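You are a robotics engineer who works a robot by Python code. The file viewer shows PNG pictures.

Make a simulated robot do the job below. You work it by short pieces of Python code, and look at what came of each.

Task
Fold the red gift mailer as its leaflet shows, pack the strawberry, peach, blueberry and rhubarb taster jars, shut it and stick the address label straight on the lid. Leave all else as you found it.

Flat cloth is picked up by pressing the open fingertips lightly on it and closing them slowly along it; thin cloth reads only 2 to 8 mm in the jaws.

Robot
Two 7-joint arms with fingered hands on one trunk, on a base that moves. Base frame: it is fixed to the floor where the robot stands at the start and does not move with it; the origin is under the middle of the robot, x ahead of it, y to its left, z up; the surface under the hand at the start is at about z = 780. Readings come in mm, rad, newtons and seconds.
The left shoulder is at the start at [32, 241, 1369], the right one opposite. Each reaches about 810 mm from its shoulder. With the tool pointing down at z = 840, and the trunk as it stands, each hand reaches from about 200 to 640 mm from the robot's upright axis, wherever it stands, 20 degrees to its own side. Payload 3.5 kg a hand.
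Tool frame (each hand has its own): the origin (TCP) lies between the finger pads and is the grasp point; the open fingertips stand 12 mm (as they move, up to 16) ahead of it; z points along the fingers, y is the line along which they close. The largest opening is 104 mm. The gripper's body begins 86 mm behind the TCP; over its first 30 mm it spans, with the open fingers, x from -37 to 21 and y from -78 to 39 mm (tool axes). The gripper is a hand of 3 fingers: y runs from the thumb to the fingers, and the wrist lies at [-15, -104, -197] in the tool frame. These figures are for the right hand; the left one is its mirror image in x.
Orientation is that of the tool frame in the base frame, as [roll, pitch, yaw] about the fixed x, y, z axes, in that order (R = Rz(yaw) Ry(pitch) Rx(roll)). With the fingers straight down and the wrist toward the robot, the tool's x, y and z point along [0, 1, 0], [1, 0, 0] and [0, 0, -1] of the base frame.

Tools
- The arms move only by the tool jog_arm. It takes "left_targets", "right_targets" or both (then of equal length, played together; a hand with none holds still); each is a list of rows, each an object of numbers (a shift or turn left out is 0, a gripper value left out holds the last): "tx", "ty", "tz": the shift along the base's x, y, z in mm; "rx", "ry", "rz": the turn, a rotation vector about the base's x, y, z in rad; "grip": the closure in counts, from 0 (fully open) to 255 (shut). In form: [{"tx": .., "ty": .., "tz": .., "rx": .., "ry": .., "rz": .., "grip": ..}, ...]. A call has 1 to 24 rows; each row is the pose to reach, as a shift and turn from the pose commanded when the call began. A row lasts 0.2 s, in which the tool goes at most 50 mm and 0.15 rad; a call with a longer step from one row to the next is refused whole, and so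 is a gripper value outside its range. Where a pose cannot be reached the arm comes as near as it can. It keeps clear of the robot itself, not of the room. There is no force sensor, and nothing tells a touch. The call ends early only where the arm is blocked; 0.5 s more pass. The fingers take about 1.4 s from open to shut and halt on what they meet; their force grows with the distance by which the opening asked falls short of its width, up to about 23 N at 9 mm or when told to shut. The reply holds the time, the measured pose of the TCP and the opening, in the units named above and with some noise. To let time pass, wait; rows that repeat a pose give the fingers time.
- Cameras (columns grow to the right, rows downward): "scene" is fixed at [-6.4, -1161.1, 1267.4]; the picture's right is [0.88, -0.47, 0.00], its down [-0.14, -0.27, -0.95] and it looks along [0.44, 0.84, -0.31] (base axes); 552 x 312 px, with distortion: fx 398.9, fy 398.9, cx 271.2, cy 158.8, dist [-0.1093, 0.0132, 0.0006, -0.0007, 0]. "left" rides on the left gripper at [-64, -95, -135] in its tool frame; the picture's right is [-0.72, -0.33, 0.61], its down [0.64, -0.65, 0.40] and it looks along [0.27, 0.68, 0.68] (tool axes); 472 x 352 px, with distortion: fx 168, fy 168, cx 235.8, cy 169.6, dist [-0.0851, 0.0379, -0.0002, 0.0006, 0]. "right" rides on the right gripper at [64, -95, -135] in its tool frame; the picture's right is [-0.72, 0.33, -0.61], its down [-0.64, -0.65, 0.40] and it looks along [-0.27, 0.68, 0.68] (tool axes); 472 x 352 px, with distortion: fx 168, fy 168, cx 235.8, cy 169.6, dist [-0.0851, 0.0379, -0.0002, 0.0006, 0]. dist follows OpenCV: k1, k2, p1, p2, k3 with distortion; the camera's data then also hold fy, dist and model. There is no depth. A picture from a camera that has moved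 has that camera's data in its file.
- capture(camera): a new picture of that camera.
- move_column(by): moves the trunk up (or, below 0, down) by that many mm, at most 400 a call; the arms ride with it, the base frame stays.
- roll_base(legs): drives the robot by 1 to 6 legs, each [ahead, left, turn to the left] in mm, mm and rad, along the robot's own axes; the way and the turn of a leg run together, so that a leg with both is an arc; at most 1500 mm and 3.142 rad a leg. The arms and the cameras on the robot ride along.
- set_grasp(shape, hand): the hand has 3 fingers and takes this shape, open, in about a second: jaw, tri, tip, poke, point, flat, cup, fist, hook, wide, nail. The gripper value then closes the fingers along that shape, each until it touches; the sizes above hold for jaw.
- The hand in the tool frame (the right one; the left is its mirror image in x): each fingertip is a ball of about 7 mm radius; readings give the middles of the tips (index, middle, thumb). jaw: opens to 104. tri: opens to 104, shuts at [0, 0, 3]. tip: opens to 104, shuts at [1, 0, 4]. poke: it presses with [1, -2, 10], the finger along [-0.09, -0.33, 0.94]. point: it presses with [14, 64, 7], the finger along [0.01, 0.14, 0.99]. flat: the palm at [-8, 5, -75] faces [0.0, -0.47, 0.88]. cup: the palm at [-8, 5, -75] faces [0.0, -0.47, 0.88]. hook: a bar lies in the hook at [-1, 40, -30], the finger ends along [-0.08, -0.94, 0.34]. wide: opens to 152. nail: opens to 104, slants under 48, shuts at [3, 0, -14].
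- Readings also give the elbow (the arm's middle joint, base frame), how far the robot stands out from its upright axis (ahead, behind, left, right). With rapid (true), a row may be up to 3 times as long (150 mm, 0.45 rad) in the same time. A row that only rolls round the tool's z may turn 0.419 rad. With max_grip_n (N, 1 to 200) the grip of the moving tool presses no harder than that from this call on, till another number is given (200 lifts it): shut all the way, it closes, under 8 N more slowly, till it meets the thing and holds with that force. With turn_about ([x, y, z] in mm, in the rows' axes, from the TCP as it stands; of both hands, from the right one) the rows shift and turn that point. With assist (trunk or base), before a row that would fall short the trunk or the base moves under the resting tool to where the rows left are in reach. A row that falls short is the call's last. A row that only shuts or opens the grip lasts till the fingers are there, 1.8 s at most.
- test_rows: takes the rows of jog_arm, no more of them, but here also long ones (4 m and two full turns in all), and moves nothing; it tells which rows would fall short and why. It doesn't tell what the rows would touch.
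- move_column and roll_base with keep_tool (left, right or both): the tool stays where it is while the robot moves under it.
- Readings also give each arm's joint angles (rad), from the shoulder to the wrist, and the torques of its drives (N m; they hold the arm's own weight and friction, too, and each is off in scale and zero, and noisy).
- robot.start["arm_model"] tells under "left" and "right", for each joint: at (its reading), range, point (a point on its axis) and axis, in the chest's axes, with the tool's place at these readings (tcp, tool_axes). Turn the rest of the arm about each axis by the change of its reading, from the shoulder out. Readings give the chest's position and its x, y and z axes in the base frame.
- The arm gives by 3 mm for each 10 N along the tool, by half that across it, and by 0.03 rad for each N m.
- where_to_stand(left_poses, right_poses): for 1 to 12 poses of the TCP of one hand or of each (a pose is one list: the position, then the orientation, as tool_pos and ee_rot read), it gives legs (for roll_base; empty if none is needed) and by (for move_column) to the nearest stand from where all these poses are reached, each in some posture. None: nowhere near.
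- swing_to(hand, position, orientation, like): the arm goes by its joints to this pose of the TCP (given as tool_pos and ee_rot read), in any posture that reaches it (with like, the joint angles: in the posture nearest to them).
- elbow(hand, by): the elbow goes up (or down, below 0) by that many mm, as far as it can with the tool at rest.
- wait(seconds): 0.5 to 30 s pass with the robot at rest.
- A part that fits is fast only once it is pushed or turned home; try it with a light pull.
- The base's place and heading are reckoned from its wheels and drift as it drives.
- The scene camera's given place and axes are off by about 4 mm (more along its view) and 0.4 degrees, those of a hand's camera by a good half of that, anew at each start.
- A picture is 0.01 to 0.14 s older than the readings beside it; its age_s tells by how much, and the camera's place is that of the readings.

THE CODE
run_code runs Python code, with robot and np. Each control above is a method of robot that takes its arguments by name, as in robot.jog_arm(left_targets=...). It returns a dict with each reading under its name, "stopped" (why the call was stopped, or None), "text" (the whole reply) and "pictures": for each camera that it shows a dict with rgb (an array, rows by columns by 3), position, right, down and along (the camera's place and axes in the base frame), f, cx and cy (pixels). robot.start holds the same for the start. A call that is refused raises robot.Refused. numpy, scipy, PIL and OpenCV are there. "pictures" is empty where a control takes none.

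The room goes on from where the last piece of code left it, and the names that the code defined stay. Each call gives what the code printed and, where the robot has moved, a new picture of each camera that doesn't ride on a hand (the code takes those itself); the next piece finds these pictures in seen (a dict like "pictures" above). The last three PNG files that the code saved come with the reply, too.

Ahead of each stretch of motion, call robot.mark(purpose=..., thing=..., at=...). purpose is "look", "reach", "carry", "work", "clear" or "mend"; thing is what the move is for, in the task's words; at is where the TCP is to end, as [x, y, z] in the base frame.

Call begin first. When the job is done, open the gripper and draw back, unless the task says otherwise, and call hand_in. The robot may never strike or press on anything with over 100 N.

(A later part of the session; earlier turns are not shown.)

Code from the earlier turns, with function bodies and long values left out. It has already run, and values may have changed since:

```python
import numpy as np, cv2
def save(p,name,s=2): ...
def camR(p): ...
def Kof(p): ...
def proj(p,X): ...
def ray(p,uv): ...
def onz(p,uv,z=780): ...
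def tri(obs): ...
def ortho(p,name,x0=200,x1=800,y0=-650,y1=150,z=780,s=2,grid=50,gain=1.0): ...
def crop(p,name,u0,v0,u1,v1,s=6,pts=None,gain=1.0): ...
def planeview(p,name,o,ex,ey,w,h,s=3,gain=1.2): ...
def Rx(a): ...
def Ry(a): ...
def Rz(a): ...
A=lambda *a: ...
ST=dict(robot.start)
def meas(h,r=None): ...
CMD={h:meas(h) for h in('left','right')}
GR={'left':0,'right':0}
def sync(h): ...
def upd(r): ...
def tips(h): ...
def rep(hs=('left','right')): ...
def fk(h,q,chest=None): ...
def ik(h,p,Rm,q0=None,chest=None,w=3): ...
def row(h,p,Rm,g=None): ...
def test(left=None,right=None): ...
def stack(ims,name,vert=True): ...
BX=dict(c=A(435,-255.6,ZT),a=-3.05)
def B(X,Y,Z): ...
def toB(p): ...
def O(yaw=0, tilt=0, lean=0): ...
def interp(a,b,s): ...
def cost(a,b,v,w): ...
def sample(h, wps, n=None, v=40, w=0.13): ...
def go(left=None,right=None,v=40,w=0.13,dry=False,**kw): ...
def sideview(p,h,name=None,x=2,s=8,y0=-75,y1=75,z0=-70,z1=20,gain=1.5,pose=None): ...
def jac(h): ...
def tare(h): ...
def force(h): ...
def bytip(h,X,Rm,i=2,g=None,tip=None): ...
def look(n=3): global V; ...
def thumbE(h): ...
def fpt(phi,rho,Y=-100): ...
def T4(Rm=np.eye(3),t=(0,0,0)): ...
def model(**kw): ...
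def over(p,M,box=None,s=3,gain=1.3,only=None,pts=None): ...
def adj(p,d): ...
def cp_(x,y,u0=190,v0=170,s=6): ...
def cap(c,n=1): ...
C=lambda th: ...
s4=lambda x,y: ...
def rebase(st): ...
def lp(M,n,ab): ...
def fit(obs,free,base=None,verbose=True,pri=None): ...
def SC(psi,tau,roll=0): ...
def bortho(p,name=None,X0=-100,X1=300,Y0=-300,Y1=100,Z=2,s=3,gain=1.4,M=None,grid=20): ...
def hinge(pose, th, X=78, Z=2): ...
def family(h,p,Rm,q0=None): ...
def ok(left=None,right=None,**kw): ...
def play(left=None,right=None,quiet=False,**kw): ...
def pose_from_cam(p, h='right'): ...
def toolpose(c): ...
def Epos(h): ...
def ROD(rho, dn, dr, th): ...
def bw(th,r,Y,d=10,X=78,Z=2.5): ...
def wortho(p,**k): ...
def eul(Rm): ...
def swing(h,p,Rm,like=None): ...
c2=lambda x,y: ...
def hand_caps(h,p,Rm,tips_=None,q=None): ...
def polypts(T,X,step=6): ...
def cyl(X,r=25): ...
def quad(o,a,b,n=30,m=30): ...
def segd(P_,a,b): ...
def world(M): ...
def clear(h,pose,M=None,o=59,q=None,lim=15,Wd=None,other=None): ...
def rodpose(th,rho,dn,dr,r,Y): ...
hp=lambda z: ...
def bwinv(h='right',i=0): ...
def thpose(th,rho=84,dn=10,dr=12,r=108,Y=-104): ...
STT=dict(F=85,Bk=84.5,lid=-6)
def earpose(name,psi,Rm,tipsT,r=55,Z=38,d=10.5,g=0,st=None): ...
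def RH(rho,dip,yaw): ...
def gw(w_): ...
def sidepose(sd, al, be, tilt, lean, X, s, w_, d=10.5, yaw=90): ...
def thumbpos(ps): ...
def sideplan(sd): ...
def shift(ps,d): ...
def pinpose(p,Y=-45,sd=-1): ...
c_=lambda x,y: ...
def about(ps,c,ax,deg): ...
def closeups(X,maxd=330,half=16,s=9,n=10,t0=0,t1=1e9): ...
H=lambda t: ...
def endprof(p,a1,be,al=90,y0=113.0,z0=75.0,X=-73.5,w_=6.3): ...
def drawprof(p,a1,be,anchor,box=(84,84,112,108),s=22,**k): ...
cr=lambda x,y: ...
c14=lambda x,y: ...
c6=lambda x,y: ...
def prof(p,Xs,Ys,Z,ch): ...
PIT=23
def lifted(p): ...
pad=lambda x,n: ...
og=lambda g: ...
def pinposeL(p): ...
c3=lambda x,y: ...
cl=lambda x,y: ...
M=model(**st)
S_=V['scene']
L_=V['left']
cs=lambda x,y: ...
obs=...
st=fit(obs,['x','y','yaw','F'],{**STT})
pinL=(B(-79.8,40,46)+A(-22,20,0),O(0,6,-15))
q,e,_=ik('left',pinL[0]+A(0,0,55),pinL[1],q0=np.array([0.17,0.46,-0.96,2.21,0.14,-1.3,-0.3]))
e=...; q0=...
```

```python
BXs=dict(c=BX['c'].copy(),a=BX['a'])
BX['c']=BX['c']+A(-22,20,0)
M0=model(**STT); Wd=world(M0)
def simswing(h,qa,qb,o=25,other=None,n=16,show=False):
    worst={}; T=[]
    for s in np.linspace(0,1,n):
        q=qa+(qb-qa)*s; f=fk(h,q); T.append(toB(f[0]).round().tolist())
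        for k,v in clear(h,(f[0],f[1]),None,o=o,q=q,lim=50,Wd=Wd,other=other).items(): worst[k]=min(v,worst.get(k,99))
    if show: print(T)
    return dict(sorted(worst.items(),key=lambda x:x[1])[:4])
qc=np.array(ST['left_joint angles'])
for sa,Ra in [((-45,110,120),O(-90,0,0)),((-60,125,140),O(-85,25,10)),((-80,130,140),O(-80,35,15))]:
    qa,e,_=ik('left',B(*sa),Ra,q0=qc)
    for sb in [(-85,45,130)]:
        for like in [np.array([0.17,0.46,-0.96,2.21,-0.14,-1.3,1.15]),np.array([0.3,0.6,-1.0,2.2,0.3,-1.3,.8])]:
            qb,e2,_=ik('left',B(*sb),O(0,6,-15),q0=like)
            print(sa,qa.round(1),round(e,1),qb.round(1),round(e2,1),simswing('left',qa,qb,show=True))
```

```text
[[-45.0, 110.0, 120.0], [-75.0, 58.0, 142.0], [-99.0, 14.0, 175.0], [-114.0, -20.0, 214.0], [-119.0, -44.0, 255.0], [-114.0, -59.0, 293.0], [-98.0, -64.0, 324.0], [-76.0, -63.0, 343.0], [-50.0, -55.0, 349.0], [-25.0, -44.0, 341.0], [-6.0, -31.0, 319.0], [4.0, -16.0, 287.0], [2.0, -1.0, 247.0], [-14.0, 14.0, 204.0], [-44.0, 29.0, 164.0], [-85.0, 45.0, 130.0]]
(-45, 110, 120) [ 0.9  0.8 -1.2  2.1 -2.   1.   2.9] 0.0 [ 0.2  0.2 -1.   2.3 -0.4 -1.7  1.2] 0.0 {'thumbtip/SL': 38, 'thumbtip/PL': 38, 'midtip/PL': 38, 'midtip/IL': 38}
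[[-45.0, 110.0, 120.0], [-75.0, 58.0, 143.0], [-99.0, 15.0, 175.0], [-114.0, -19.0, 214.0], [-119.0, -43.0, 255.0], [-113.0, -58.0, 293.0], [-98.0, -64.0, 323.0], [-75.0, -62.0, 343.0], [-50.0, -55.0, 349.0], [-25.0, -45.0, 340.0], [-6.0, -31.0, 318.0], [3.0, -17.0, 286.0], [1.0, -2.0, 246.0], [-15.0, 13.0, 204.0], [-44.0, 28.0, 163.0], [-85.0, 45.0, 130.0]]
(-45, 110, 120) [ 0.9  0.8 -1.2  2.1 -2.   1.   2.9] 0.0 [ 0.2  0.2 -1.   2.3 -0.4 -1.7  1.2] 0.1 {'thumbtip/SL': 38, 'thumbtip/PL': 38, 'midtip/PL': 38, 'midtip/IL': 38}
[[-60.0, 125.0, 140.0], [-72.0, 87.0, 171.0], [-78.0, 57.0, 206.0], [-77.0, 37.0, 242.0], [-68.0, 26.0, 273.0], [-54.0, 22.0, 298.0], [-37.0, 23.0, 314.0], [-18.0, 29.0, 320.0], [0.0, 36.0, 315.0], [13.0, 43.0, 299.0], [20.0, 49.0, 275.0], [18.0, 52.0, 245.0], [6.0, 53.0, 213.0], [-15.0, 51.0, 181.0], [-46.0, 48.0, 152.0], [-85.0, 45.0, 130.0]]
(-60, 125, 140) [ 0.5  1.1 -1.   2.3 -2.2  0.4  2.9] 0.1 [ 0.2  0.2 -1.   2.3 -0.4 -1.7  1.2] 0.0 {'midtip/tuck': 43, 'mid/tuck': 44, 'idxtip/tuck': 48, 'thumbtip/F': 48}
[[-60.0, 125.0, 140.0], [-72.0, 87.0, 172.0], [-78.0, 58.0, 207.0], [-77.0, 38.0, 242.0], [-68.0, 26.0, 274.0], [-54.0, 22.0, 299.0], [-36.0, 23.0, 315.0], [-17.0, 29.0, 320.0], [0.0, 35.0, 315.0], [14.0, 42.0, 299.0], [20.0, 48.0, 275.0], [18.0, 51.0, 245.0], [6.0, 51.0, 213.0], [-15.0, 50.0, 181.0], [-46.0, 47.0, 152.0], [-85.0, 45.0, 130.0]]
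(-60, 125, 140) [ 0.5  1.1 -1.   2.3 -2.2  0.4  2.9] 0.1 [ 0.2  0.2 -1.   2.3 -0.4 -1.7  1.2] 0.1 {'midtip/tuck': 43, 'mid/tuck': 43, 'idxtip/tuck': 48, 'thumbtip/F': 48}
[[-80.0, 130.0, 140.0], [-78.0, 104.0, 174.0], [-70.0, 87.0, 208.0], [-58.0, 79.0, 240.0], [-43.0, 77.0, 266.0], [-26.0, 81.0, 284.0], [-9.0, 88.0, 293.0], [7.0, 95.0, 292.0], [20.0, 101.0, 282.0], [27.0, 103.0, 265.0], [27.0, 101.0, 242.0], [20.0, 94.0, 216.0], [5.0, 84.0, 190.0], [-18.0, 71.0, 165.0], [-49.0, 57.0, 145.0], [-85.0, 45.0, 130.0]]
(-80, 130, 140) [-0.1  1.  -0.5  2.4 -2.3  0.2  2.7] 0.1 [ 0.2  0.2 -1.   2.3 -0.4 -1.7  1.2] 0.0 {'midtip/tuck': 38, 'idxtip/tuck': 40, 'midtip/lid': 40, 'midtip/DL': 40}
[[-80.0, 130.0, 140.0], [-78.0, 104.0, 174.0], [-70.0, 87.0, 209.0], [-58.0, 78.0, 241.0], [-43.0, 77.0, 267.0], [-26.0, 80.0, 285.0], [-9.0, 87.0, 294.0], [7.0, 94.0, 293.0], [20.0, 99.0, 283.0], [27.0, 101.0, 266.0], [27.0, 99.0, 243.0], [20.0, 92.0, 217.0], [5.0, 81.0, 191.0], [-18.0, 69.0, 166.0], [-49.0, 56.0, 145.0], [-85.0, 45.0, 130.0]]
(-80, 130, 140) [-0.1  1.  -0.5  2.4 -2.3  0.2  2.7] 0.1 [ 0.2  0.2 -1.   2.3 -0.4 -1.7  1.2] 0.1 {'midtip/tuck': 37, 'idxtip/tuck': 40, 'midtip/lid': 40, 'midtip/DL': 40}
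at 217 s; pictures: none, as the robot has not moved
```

```python
c0=CMD['left']; print(toB(c0[0]+A(-22,20,0)))
best=None
for sa,Ra in [((-70,135,135),O(-85,25,10)),((-80,135,130),O(-80,30,15)),((-90,140,135),O(-80,30,5))]:
    qa,e,_=ik('left',B(*sa),Ra,q0=qc)
    for sb,Rb in [((-88,50,130),O(0,15,-15)),((-90,55,135),O(-5,25,-15))]:
        qb,e2,_=ik('left',B(*sb),Rb,q0=np.array([0.17,0.46,-0.96,2.21,-0.14,-1.3,1.15]))
        dev=max(segd(fk('left',qa+(qb-qa)*s)[0][None],B(*sa),B(*sb)) for s in np.linspace(0,1,15))
        print(sa,sb,qa.round(1),qb.round(1),round(e+e2,1),round(dev),simswing('left',qa,qb))
# final frame planned for the tipped box
FIN=dict(c=A(432,-258,780),a=4.0)
keep=dict(BX); BX.update(FIN); K,PS=sideplan(-1); preF=shift(PS[0],(-75,4,2)); BX.update(keep)
print(preF[0],CMD['right'][0],ok(right=[preF]))
```

```text
[-40.5 131.5   7. ]
(-70, 135, 135) (-88, 50, 130) [ 0.4  1.2 -1.   2.3 -2.2  0.3  2.8] [ 0.1  0.3 -1.1  2.4 -0.7 -1.6  1.2] 0.1 173 {'thumbtip/F': 46}
(-70, 135, 135) (-90, 55, 135) [ 0.4  1.2 -1.   2.3 -2.2  0.3  2.8] [ 0.1  0.4 -1.1  2.4 -0.8 -1.4  1.2] 0.2 142 {'thumbtip/F': 47}
(-80, 135, 130) (-88, 50, 130) [-0.1  1.  -0.5  2.4 -2.4  0.3  2.8] [ 0.1  0.3 -1.1  2.4 -0.7 -1.6  1.2] 0.2 173 {'thumbtip/F': 46, 'thumbtip/SL': 48, 'thumbtip/PL': 49}
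(-80, 135, 130) (-90, 55, 135) [-0.1  1.  -0.5  2.4 -2.4  0.3  2.8] [ 0.1  0.4 -1.1  2.4 -0.8 -1.4  1.2] 0.2 144 {'thumbtip/F': 47, 'thumbtip/SL': 48, 'thumbtip/PL': 49}
(-90, 140, 135) (-88, 50, 130) [ 0.3  1.2 -1.   2.3 -2.2  0.2  2.8] [ 0.1  0.3 -1.1  2.4 -0.7 -1.6  1.2] 0.2 157 {'thumbtip/F': 46}
(-90, 140, 135) (-90, 55, 135) [ 0.3  1.2 -1.   2.3 -2.2  0.2  2.8] [ 0.1  0.4 -1.1  2.4 -0.8 -1.4  1.2] 0.2 126 {'thumbtip/F': 47}
[ 320.8 -549.6  804.2] [ 405.4 -545.7  795.2] True
at 219 s; pictures: scene
```

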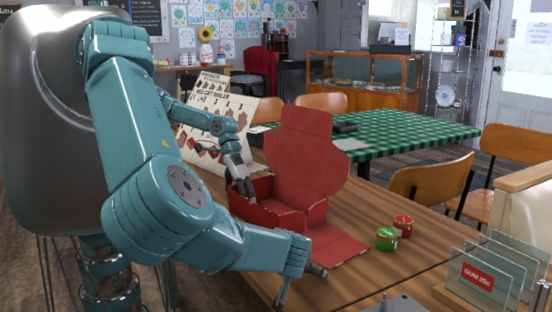

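```python
preF=(preF[0]+A(-15,0,0),preF[1],GR['right'])
c0=CMD['left']; d1=(c0[0]+A(-11,10,1),c0[1],0); d2=(c0[0]+A(-22,20,1),c0[1],0)
sa=(B(-80,137,135),O(-82,28,8),gw(42))
wl=[(d2[0]+A(0,0,22),c0[1],0),(B(-46,128,88),O(-90,2,2),gw(70)),sa]
Rr_=sample('right',[preF],v=30)
robot.mark(purpose='mend',thing='red gift mailer (slide it back from the mint jar)',at=d2[0].tolist())
play(left=[(c0[0],c0[1],0),d1,d2,d2],right=[(a,b,GR['right']) for a,b,_ in Rr_],quiet=True)
assert ok(left=wl)
robot.mark(purpose='reach',thing='front wall of the red gift mailer',at=B(-79.8,40,46).tolist())
go(left=wl,v=35,w=.14)
sb=(B(-90,52,132),O(-4,22,-15))
qb,e2,_=ik('left',*sb,q0=np.array([0.17,0.46,-0.96,2.21,-0.14,-1.3,1.15]))
print(simswing('left',np.array(ST['left_joint angles']),qb,show=True),qb.round(2))
look()
stack([over(V['left'],model(**STT),None,2),over(V['scene'],model(**STT),(200,150,420,290),4)],'a.png',False)
```

```text
t 221.9 stopped None
left [ 332.7 -143.2  914.7] err [ 1.1  0.9 -0.3] [-0.1  0.1  0.1] w 44.3 q [0.3, 1.18, -0.93, 2.35, -2.22, 0.26, 2.88] tq [4.64, 5.17, 3.68, 2.87, 0.17, -0.58, -0.02] elb [112.7, 254.7, 1107.6]
   tips [[337.2, -171.0, 924.0], [352.1, -164.7, 926.5], [324.4, -119.3, 898.4]]
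[[-79.0, 137.0, 135.0], [-90.0, 106.0, 158.0], [-95.0, 81.0, 183.0], [-96.0, 63.0, 208.0], [-91.0, 50.0, 232.0], [-83.0, 43.0, 251.0], [-71.0, 40.0, 264.0], [-58.0, 41.0, 271.0], [-46.0, 44.0, 270.0], [-36.0, 48.0, 262.0], [-29.0, 52.0, 248.0], [-28.0, 55.0, 228.0], [-33.0, 57.0, 205.0], [-45.0, 57.0, 180.0], [-64.0, 55.0, 155.0], [-90.0, 52.0, 132.0]]
{'thumbtip/F': 46} [ 0.1  0.3 -1.1  2.4 -0.8 -1.4  1.2]
at 222 s; pictures: scene, a.png
```

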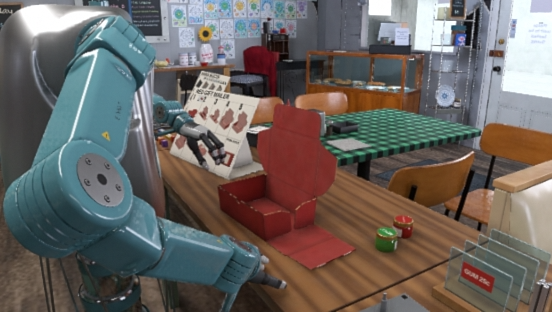

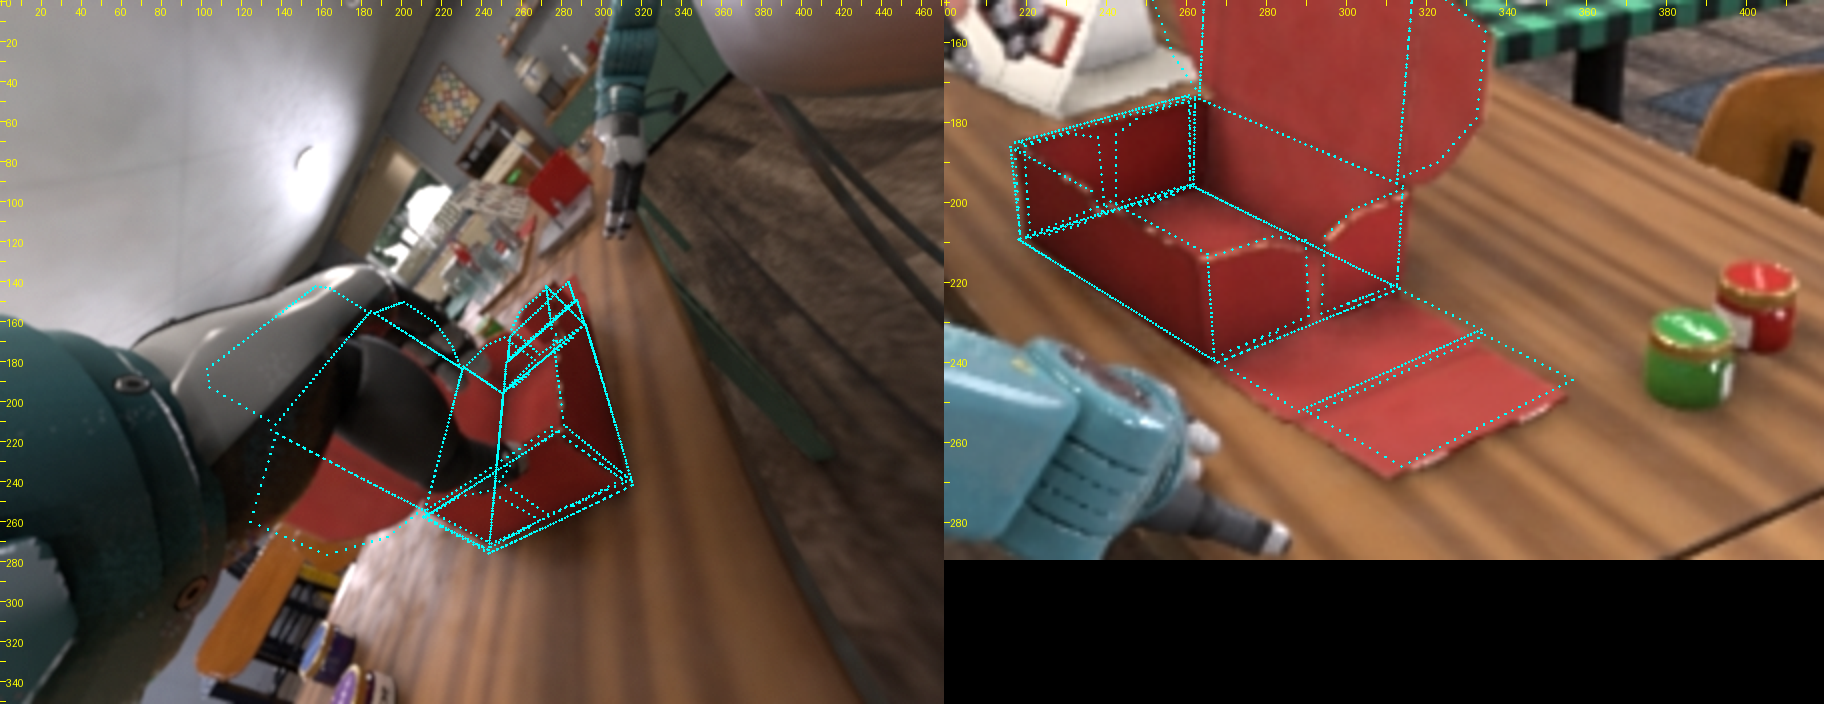

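```python
S_=V['scene']; L_=V['left']; cs=lambda x,y:A(200+(x-944)/4-.5,150+y/4-.5)
obs=[(S_,'IR',(72,-72.5),cs(1568,394)),(S_,'IR',(-72,-72.5),cs(1388,478)),(S_,'base',(78,-114.5),cs(1404,292)),(S_,'base',(-78,-114.5),cs(1210,364)),(S_,'F',(-73.5,-111.5),cs(1199,259)),(S_,'Bk',(73,-111.5),cs(1414,196)),(S_,'F',(-73.5,111.5),cs(1013,146)),(S_,'base',(-78,114.5),cs(1022,240)),(L_,'SL',(-77,0,-1.5),A(315,241)),(L_,'SL',(77,0,-1.5),A(243,275))]
st=fit(obs,['x','y','yaw','F'],{**STT}); rebase(st)
swing('left',sb[0],sb[1],like=qb)
look()
stack([over(V['left'],model(**STT),None,2),over(V['scene'],model(**STT),(200,150,420,290),4)],'a.png',False)
```

```text
{'F': 85.5, 'Bk': 88, 'lid': -2, 'BR': 86, 'FR': 86, 'FL': 90, 'BL': 90, 'SL': 90, 'IL': 180, 'x': -2.2, 'y': -4.9, 'yaw': -1.9} res [ 0.5 -0.8  0.5 -0.6 -0.7  0.8  0.5  0.8  0.3 -0.1 -2.4 -1.1 -0.2  0.5  0.1  0.  -0.8  1.2  0.9 -2. ]
{'c': array([ 436.4, -267.4,  780. ]), 'a': 9.700000000000001}
Traceback (most recent call last):
  File "code149", line 4, in <module>
    swing('left',sb[0],sb[1],like=qb)
    ~~~~~^^^^^^^^^^^^^^^^^^^^^^^^^^^^
  File "code45", line 7, in swing
    r=robot.swing_to(**kw); upd(r); CMD[h]=(np.array(p),Rm)
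Refused: it found no way there; nothing moved
at 222 s; pictures: scene
```

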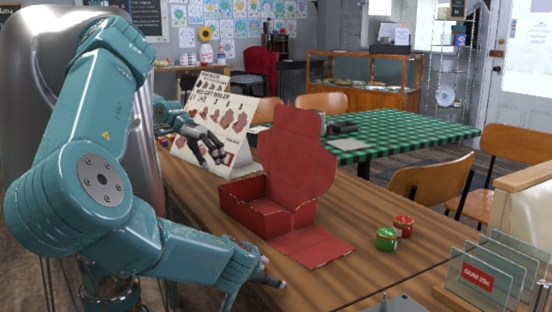

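```python
Wd=world(model(**STT))
qn=np.array(ST['left_joint angles'])
for sb in [(B(-76,55,130),O(-12,8,-20)),(B(-70,60,130),O(-20,8,-20)),(B(-60,65,130),O(-30,10,-20))]:
    qb,e2,_=ik('left',*sb,q0=np.array([0.3,0.6,-1.1,2.21,-0.14,-1.3,1.15]))
    dev=max(segd(fk('left',qn+(qb-qn)*s)[0][None],CMD['left'][0],sb[0]) for s in np.linspace(0,1,15))
    print(qb.round(2),round(dev),fk('left',qb)[2][[3,5]].round().tolist(),simswing('left',qn,qb))
    try:
        swing('left',sb[0],sb[1],like=qb); break
    except robot.Refused as e: print('refused',e)
look()
stack([over(V['left'],model(**STT),None,2),over(V['scene'],model(**STT),(200,150,420,290),4)],'a.png',False)
```

```text
[ 0.3  0.5 -1.   2.4 -0.1 -1.4  1.2] 169 [[141.0, 106.0, 971.0], [227.0, -139.0, 1074.0]] {'thumbtip/F': 44, 'mid/tuck': 47, 'midtip/tuck': 48, 'midtip/lid': 49}
t 224.9 stopped None
left [ 352.9 -226.5  910.6] err [ 0.7 -0.5  0.6] [ 0.1 -0.1 -0.4] w 42.0 q [0.29, 0.48, -1.0, 2.42, -0.13, -1.43, 1.19] tq [4.94, -0.16, 2.37, 3.71, -0.37, 0.55, -0.07] elb [137.3, 101.7, 970.6]
   tips [[380.1, -234.3, 912.6], [382.2, -219.0, 907.9], [323.9, -225.7, 902.8]]
at 225 s; pictures: scene, a.png
```

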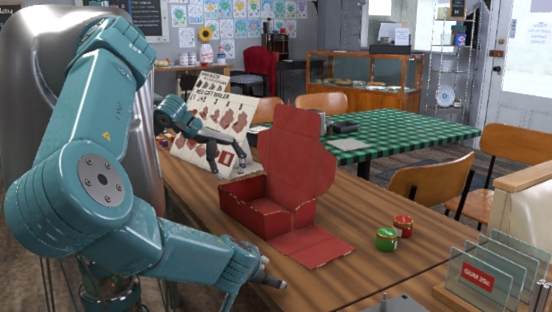

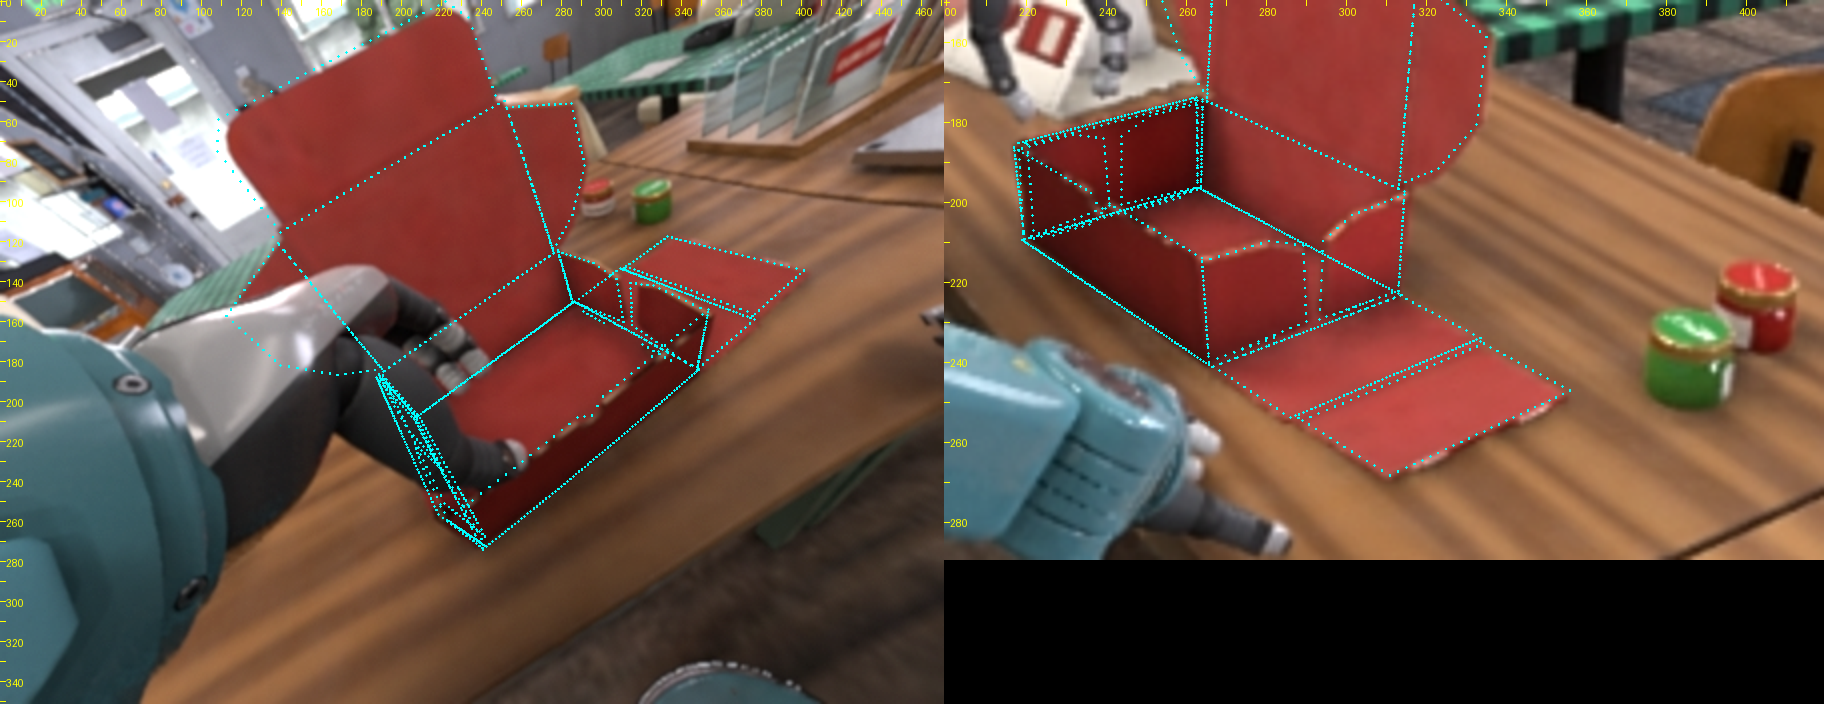

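```python
STT['F']=86
pinB=(A(-80.5,42,46),(-2,3,-15))
def pinL_(): return (B(*pinB[0]),O(*pinB[1]))
def pinposeL(p):
    T=model(**lifted(p))['F'][0]; T0=model(**lifted(0))['F'][0]; D=T@np.linalg.inv(T0); pn=pinL_()
    return (D[:3,:3]@pn[0]+D[:3,3],O(pinB[1][0],pinB[1][1]-0.9*p,-15),255)
pn=pinL_(); wl=[(pn[0]+A(0,0,42),O(-4,4,-16),GR['left']),(pn[0],pn[1],GR['left'])]
keep=dict(c=BX['c'].copy(),a=BX['a']); FIN=dict(c=A(436,-262,780),a=5.0); tipw=[]
for p_,s in[(3,.1),(8,.4),(13,.75),(18,1),(23,1)]:
    BX.update(c=keep['c']+(FIN['c']-keep['c'])*s,a=keep['a']+(FIN['a']-keep['a'])*s); tipw.append(pinposeL(p_))
assert ok(left=wl+tipw)
robot.mark(purpose='reach',thing='front wall of the red gift mailer',at=pn[0].tolist())
rows=sample('left',wl,v=25); play(left=[(a,b,GR['left']) for a,b,_ in rows]+[(pn[0],pn[1],255)],quiet=True); print(ST['left_gripper_width'],ST['left_fingertips'])
robot.mark(purpose='work',thing='red gift mailer (tip it to raise the right panel)',at=tipw[-1][0].tolist())
go(left=tipw,v=11,w=.06)
look()
Mp=model(**lifted(PIT))
stack([over(V['left'],Mp,(130,60,450,320),3),over(V['scene'],Mp,(190,110,400,290),4)],'a.png',False)
```

```text
0.2 [[-7.0, 4.9, 4.1], [11.0, 6.5, 2.5], [0.2, -6.6, 2.6]]
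t 230.0 stopped None
left [ 383.  -224.2  886.3] err [0.7 0.3 1.6] [-0.2 -0.1 -0. ] w 0.2 q [0.45, 0.26, -0.77, 2.11, 0.31, -1.77, 1.09] tq [7.27, -0.83, 2.47, 3.94, -0.21, 0.53, -0.03] elb [190.6, 41.5, 965.6]
   tips [[387.5, -229.5, 882.1], [386.9, -215.4, 879.6], [376.0, -225.0, 885.9]]
at 230 s; pictures: scene, a.png
```

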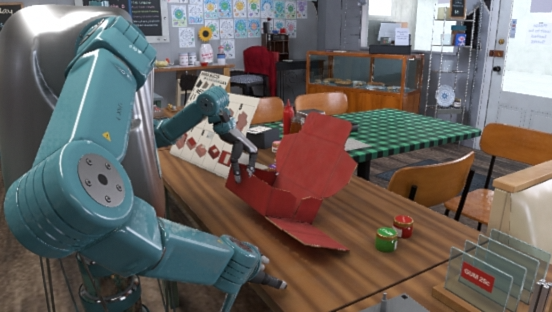

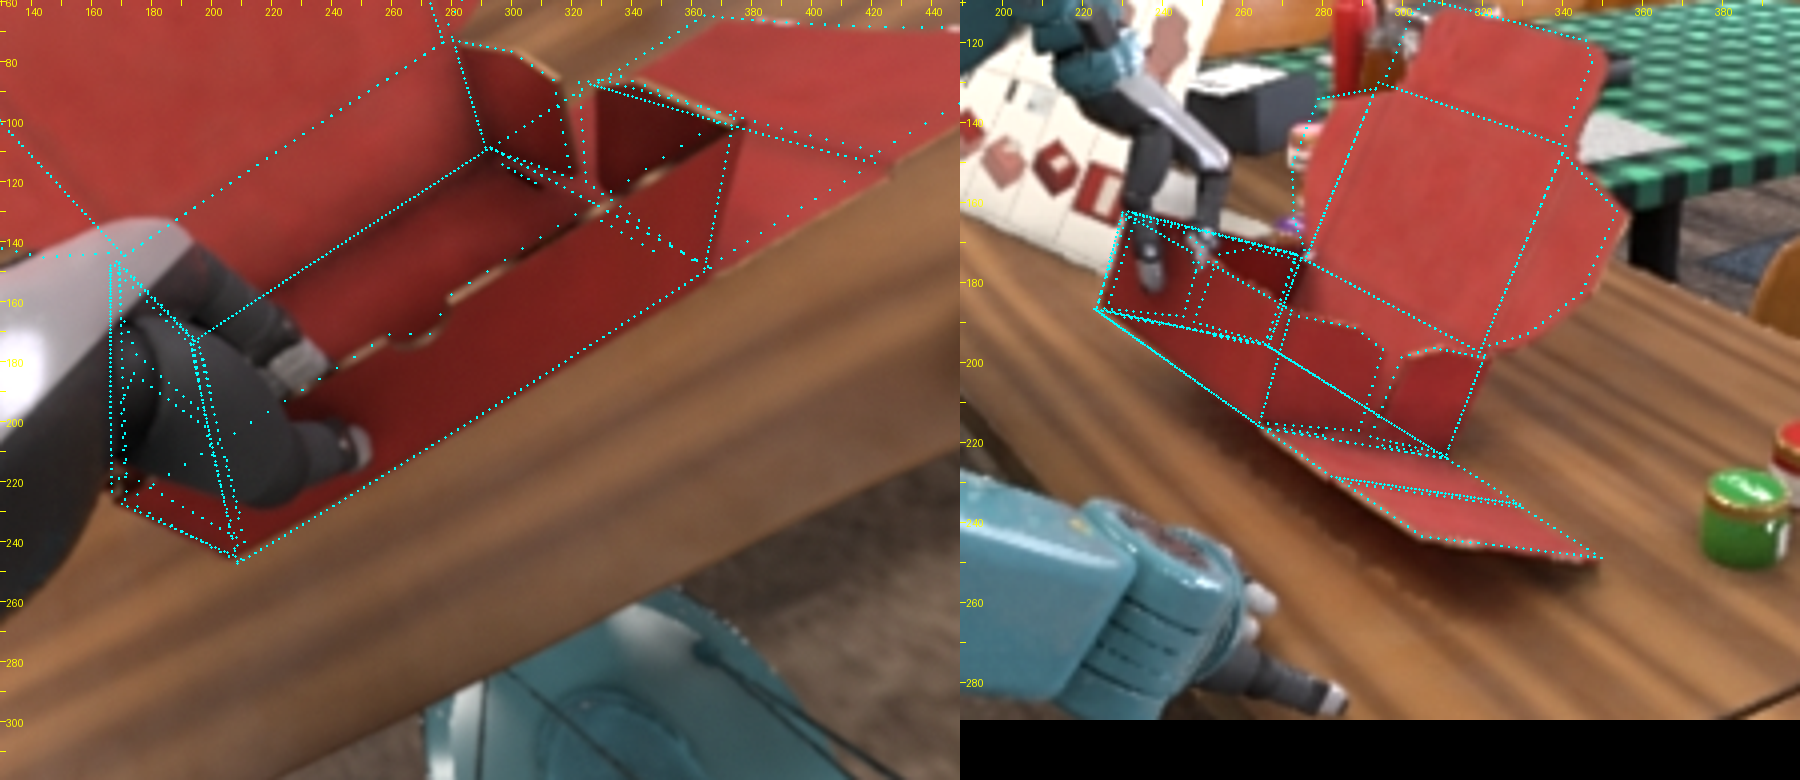

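```python
BX['a']-=0.6
KR=[(22,6,3,55,-54,50,60,27),(35,10,14,49,-50,50,60,23),(50,15,24,40,-46,50,60,17),(65,20,28,29,-43,50,60,12),(80,25,26,18,-42,50,60,10.5),(90,32,24,10,-43,50,60,10.5),(90,50,24,8,-45,50,60,10.5),(90,70,24,6,-46,50,60,10.5),(90,90,24,3,-46,50,56,10.5),(90,110,16,0,-45,49,52,10.5),(90,130,9,0,-44,48,44,10.5),(90,150,3,0,-43,46,33,10.5),(90,165,0,0,-43,45,23,10.5),(90,180,0,0,-43,44,13,10.5)]
PR=[sidepose(-1,*k) for k in KR]
oth=hand_caps('left',*pinL_(),6)
for k,x in zip(KR,PR): print(k[:2],toB(x[0]).round(),clear('right',x,model(**{**STT,'SR':k[0],'IR':k[1],'FR':90,'BR':90,'F':90}),o=k[6]/2+7,lim=6,other=oth))
entR=(B(-58,-281,16),PR[0][1],GR['right'])
print(clear('right',entR,model(**lifted(PIT)),o=37,lim=15))
print(ok(right=[shift(entR,(-35,0,1)),entR]+PR[1:]))
```

```text
(22, 6) [ -58. -286.   24.] {'mid/IR': -5, 'midprox/IR': -2}
(35, 10) [ -54. -270.   56.] {'mid/IR': -9, 'midprox/IR': -7, 'midtip/IR': 1}
(50, 15) [ -50. -237.   88.] {'mid/IR': -5, 'midtip/IR': -2, 'midprox/IR': 2}
(65, 20) [ -47. -199.  108.] {'mid/IR': 1, 'midtip/IR': 2, 'idxtip/IR': 3}
(80, 25) [ -45. -160.  118.] {'idxtip/IR': 2, 'midtip/IR': 5, 'mid/IR': 5}
(90, 32) [ -46. -131.  118.] {'idxtip/IR': 2, 'midtip/IR': 4}
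(90, 50) [ -48. -116.  110.] {'idxtip/IR': 2, 'midtip/IR': 4}
(90, 70) [ -49. -103.   96.] {'idxtip/IR': 2, 'midtip/IR': 3}
(90, 90) [-49. -93.  80.] {'thumbtip/SR': 1, 'idxtip/IR': 2, 'midtip/IR': 2, 'thumbtip/FR': 4, 'thumbtip/PR': 5}
(90, 110) [-47. -92.  67.] {'thumbtip/SR': 0, 'idxtip/IR': 2, 'midtip/IR': 2, 'thumbtip/FR': 3, 'thumb/SR': 3, 'thumb/PR': 3, 'thumbtip/PR': 5, 'thumb/FR': 6}
(90, 130) [-46. -94.  54.] {'thumbtip/SR': -1, 'thumb/SR': 1, 'thumbtip/FR': 2, 'idxtip/IR': 2, 'midtip/IR': 2, 'thumb/PR': 3, 'thumb/FR': 4}
(90, 150) [ -45. -100.   45.] {'thumbtip/SR': 0, 'thumbtip/FR': 2, 'thumb/SR': 2, 'idxtip/IR': 2, 'midtip/IR': 2, 'thumb/FR': 5, 'thumb/PR': 5}
(90, 165) [ -45. -105.   39.] {'thumbtip/SR': 0, 'idxtip/IR': 2, 'midtip/IR': 2, 'thumbtip/FR': 3, 'thumb/SR': 3, 'idx/IR': 5, 'thumb/FR': 6}
(90, 180) [ -45. -111.   35.] {'thumbtip/SR': 1, 'idxtip/IR': 2, 'idx/IR': 2, 'midtip/IR': 2, 'thumbtip/FR': 4, 'idxprox/PR': 4, 'idxprox/IR': 4, 'idxtip/FR': 5, 'idx/FR': 5, 'midtip/FR': 5, 'thumb/SR': 6}
{'idxtip/table': 5, 'thumbtip/table': 6, 'idx/table': 12, 'mid/IR': 12, 'midprox/IR': 13, 'thumb/table': 14}
True
at 230 s; pictures: scene
```

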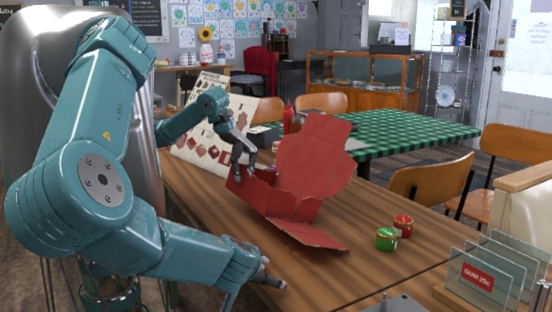

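```python
robot.mark(purpose='reach',thing='right side wall of the red gift mailer',at=entR[0].tolist())
rows=sample('right',[shift(entR,(-35,0,1)),entR],v=28); play(right=[(a,b,GR['right']) for a,b,_ in rows],quiet=True)
pn=pinL_(); holdL=(pn[0]+A(0,0,-7),pn[1],255)
robot.mark(purpose='carry',thing='red gift mailer (set it down)',at=pn[0].tolist())
go(left=[pinposeL(p_) for p_ in(18,12,6,0)]+[holdL],v=12,w=.08); rep(['right'])
look()
Ml=model(**{**STT,'SR':18,'IR':8})
stack([over(V['left'],Ml,(150,60,470,300),3),over(V['scene'],Ml,(190,150,400,290),4)],'a.png',False)
```

```text
t 233.2 stopped None
left [ 353.6 -227.6  825.4] err [ 1.1 -1.3  6.4] [-0.4 -0.6 -0. ] w 0.2 q [0.18, 0.4, -1.01, 2.16, -0.26, -1.34, 1.23] tq [-0.47, 1.9, -0.01, 0.48, 0.79, -0.68, -0.27] elb [107.3, 78.0, 951.6]
   tips [[359.3, -232.9, 823.0], [359.0, -218.6, 820.3], [346.5, -229.8, 822.3]]
t 233.2 stopped None
right [ 399.7 -548.7  797.2] err [-0.  -2.1  1.2] [-0.  -0.2  0.1] w 61.9 q [-0.24, 1.02, -0.38, 1.78, -0.65, 0.36, 0.13] tq [2.73, 6.68, 4.58, 3.84, 0.57, 0.36, 0.11] elb [36.2, -747.6, 1073.4]
   tips [[396.6, -511.2, 792.3], [406.3, -510.1, 805.9], [405.3, -586.9, 794.0]]
at 233 s; pictures: scene, a.png
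```

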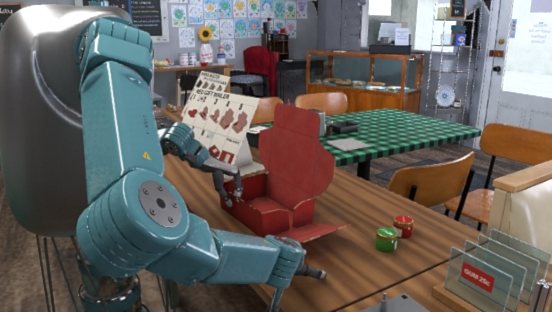

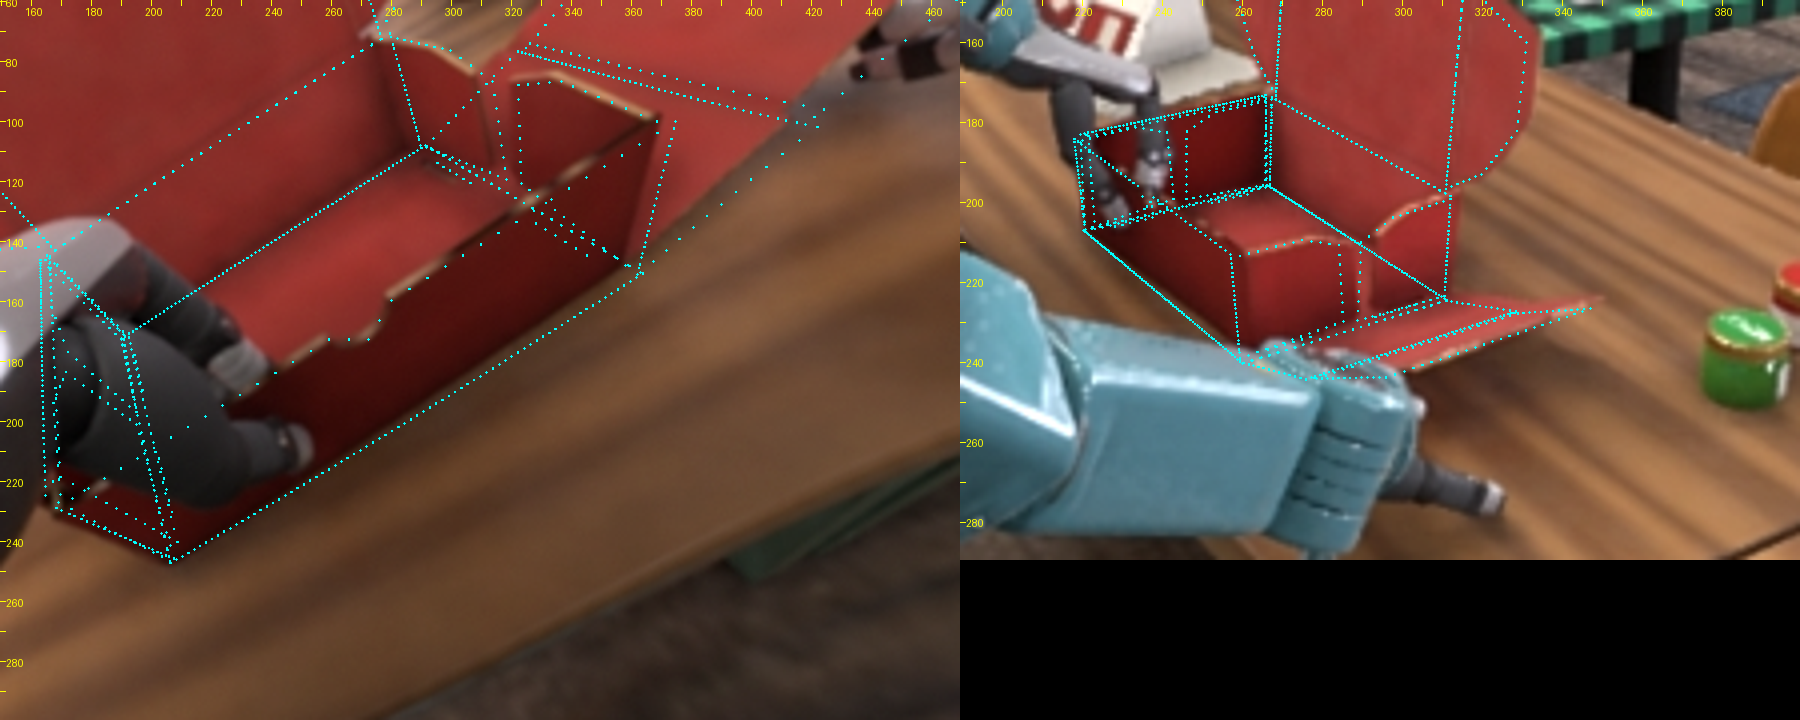

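```python
S_=V['scene']; L_=V['left']; cs=lambda x,y:A(190+(x-960)/4-.5,150+y/4-.5); cl=lambda x,y:A(150+x/3-.5,60+y/3-.5)
obs=[(S_,'IR',(72,-72.5),cs(1607,297)),(S_,'Bk',(73,-111.5),cs(1462,190)),(S_,'F',(-73.5,-111.5),cs(1243,254)),(S_,'F',(-73.5,111.5),cs(1076,140)),(S_,'base',(-78,114.5),cs(1084,228)),
(L_,'F',(-73.5,-111.5,-1.5),cl(662,115)),(L_,'F',(0,-111.5,-1.5),cl(626,268)),(L_,'F',(0,111.5,-1.5),cl(170,561)),(L_,'Bk',(73,-111.5),cl(378,35))]
st=fit(obs,['x','y','yaw','F','SR'],{**STT,'SR':20,'IR':8})
M=model(**st)
stack([over(V['left'],M,(150,60,470,300),3),over(V['scene'],M,(190,150,400,290),4)],'a.png',False)
print(toB(tips('right')[1]).round(), [toB(x).round().tolist() for x in M['IR'][1]])
```

```text
{'F': 85.0, 'Bk': 88, 'lid': -2, 'BR': 86, 'FR': 86, 'FL': 90, 'BL': 90, 'SL': 90, 'IL': 180, 'SR': 18.6, 'IR': 8, 'x': 5.0, 'y': 1.7, 'yaw': 1.6} res [-1.5  0.3 -1.3  0.4 -0.4 -0.4 -0.1 -0.2  0.6  0.5 -0.3  0.4 -0.7  0.3  2.5 -0.9 -0.5 -0. ]
[ -49. -245.   26.] [[-63.0, -191.0, 27.0], [84.0, -187.0, 27.0], [84.0, -252.0, 60.0], [-60.0, -256.0, 60.0]]
at 233 s; pictures: a.png
```

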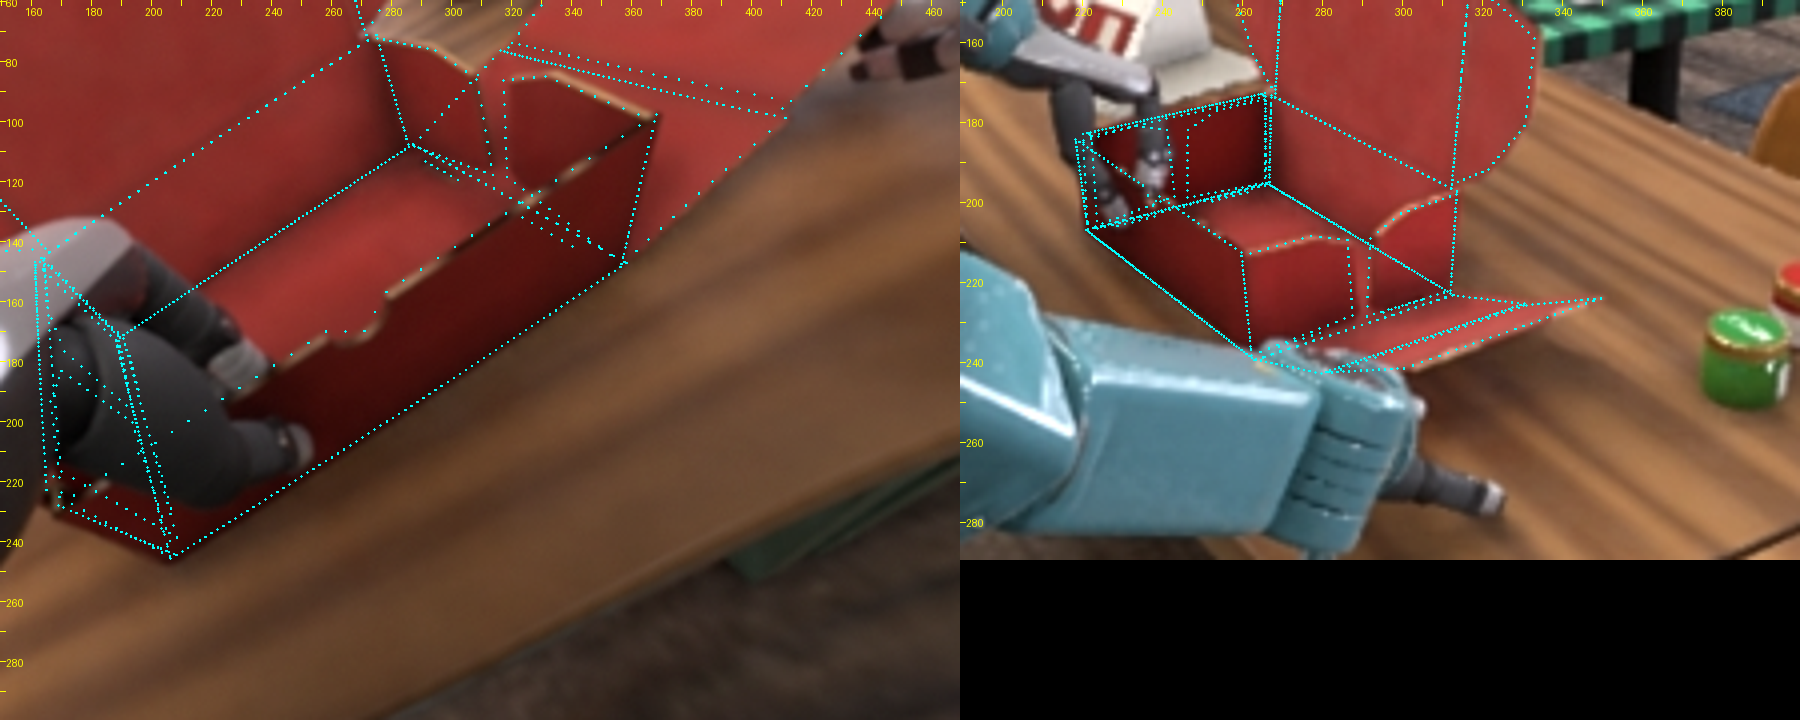

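```python
rebase(st); STT['F']=89.5
PR=[sidepose(-1,*k) for k in KR]
w=[shift(PR[1],(-2,0,-5))]+PR[2:7]
w=[(a,b,GR['right']) for a,b,_ in w]
hl=about(CMD['left']+(255,),CMD['left'][0],Rz(BX['a'])@A(0,1,0),3); hl=shift(hl,(5,0,0))
assert ok(right=w,v=20) and ok(left=[hl])
robot.mark(purpose='work',thing='right side wall of the red gift mailer (fold up)',at=w[-1][0].tolist())
rows=sample('right',w,v=20); n=len(rows); c0=CMD['left']
lrows=[interp(c0,hl,min(1,max(0,(i-4)/4)))+(255,) for i in range(n)]
play(left=lrows,right=[(a,b,GR['right']) for a,b,_ in rows])
look()
Ml=model(**{**STT,'SR':90,'IR':50,'FR':90,'BR':90})
stack([over(V['left'],Ml,(190,0,430,260),4),over(V['right'],Ml,(130,90,370,350),4)],'a.png',False)
```

```text
{'c': array([ 440.9, -259.9,  780. ]), 'a': 6.0}
t 235.9 stopped None
left [ 357.3 -227.4  825.3] err [-0.2 -1.6  6.3] [-0.6 -0.5 -0.2] w 0.2 q [0.22, 0.4, -0.99, 2.15, -0.16, -1.36, 1.22] tq [1.9, 2.51, 1.47, -0.56, 0.0, -0.57, -0.29] elb [117.4, 77.8, 955.2]
   tips [[362.8, -232.7, 822.7], [361.0, -217.0, 819.2], [350.0, -229.6, 822.7]]
right [ 406.2 -381.1  890.8] err [ 0.8 -0.8  0.8] [ 0.1 -0.1  0.2] w 60.7 q [0.8, 0.96, -1.13, 1.79, -1.04, 0.78, 1.66] tq [7.73, 3.3, 4.87, 3.61, 0.87, -0.11, 0.09] elb [203.2, -728.2, 1097.6]
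   tips [[396.9, -346.7, 901.3], [413.7, -344.0, 904.3], [410.8, -414.9, 872.6]]
at 236 s; pictures: scene, a.png
```

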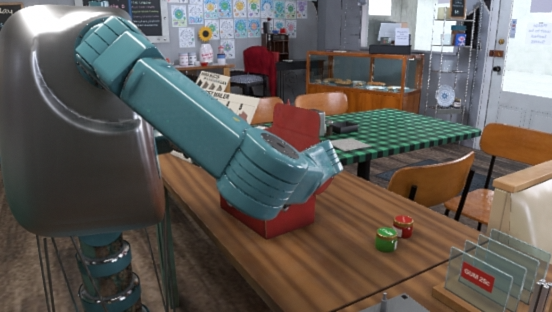

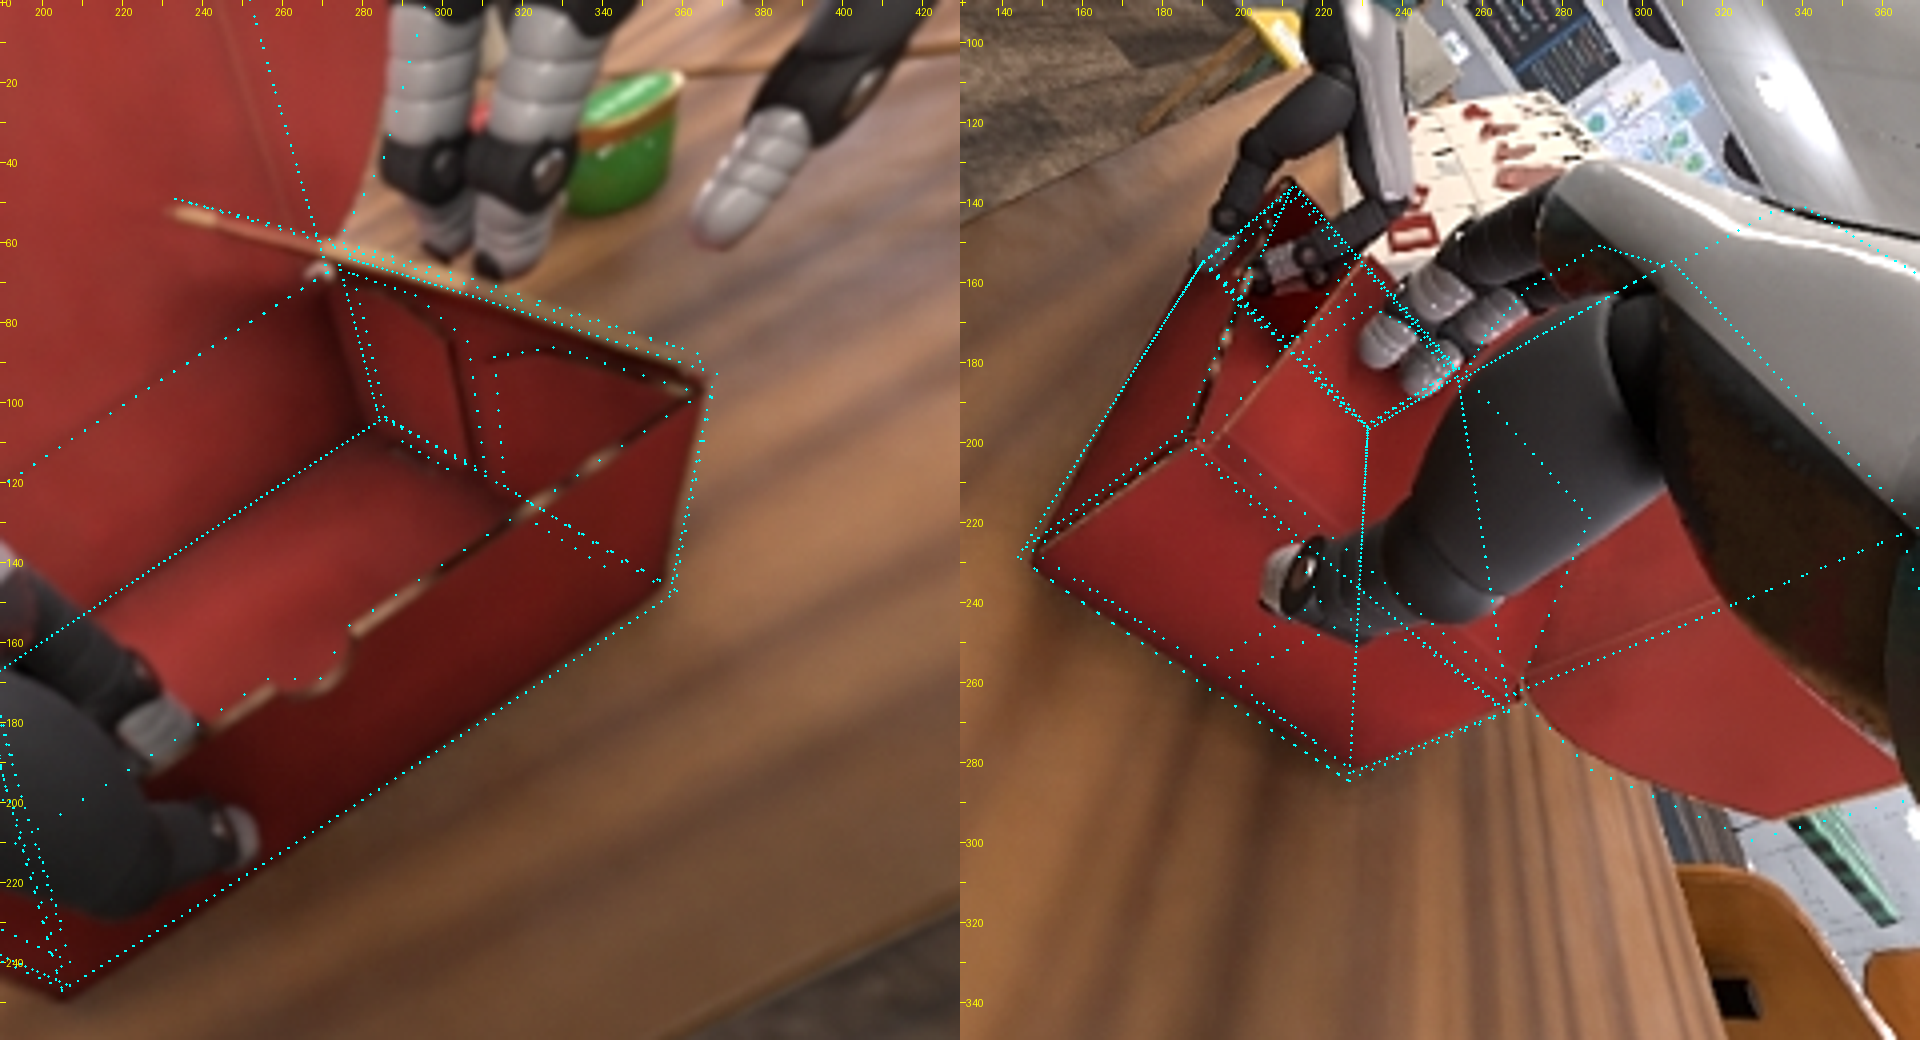

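```python
R_=V['right']; L_=V['left']; cl=lambda x,y:A(190+x/4-.5,y/4-.5); cr=lambda x,y:A(130+(x-960)/4-.5,90+y/4-.5)
crop(R_,'c1.png',175,180,215,220,22,gain=1.8)
obs=[(R_,'SR',(-77,0,-1.5),cr(1030,563)),(R_,'SR',(77,0,-1.5),cr(1350,774)),(R_,'SR',(77,-74.5,-1.5),cr(1516,706)),(R_,'SR',(-77,-74.5,-1.5),cr(1207,456)),(R_,'F',(-73.5,-111.5),cr(1189,438)),(R_,'F',(-73.5,111.5),cr(1286,178)),
(L_,'F',(0,-111.5,-1.5),cl(668,594)),(L_,'F',(0,111.5,-1.5),cl(66,1000)),(L_,'SR',(-77,-74.5,-1.5),cl(712,378)),(L_,'IR',(72,-72.5),cl(168,210))]
st=fit(obs,['x','y','yaw','F','SR','IR'],{**STT,'SR':90,'IR':50,'FR':90,'BR':90})
crop(L_,'c2.png',340,75,380,115,22,gain=1.8)
```

```text
{'F': 88.9, 'Bk': 88, 'lid': -2, 'BR': 90, 'FR': 90, 'FL': 90, 'BL': 90, 'SL': 90, 'IL': 180, 'SR': 89.5, 'IR': 51.3, 'x': 0.1, 'y': 3.1, 'yaw': 1.5} res [-0.3  0.8  0.8 -0.  -1.   0.5 -3.3 -1.3  0.  -0.9  0.5  1.  -1.4  0.4  1.3 -0.1 -1.1 -2.6 -1.4 -0.3]
at 236 s; pictures: c1.png, c2.png
```

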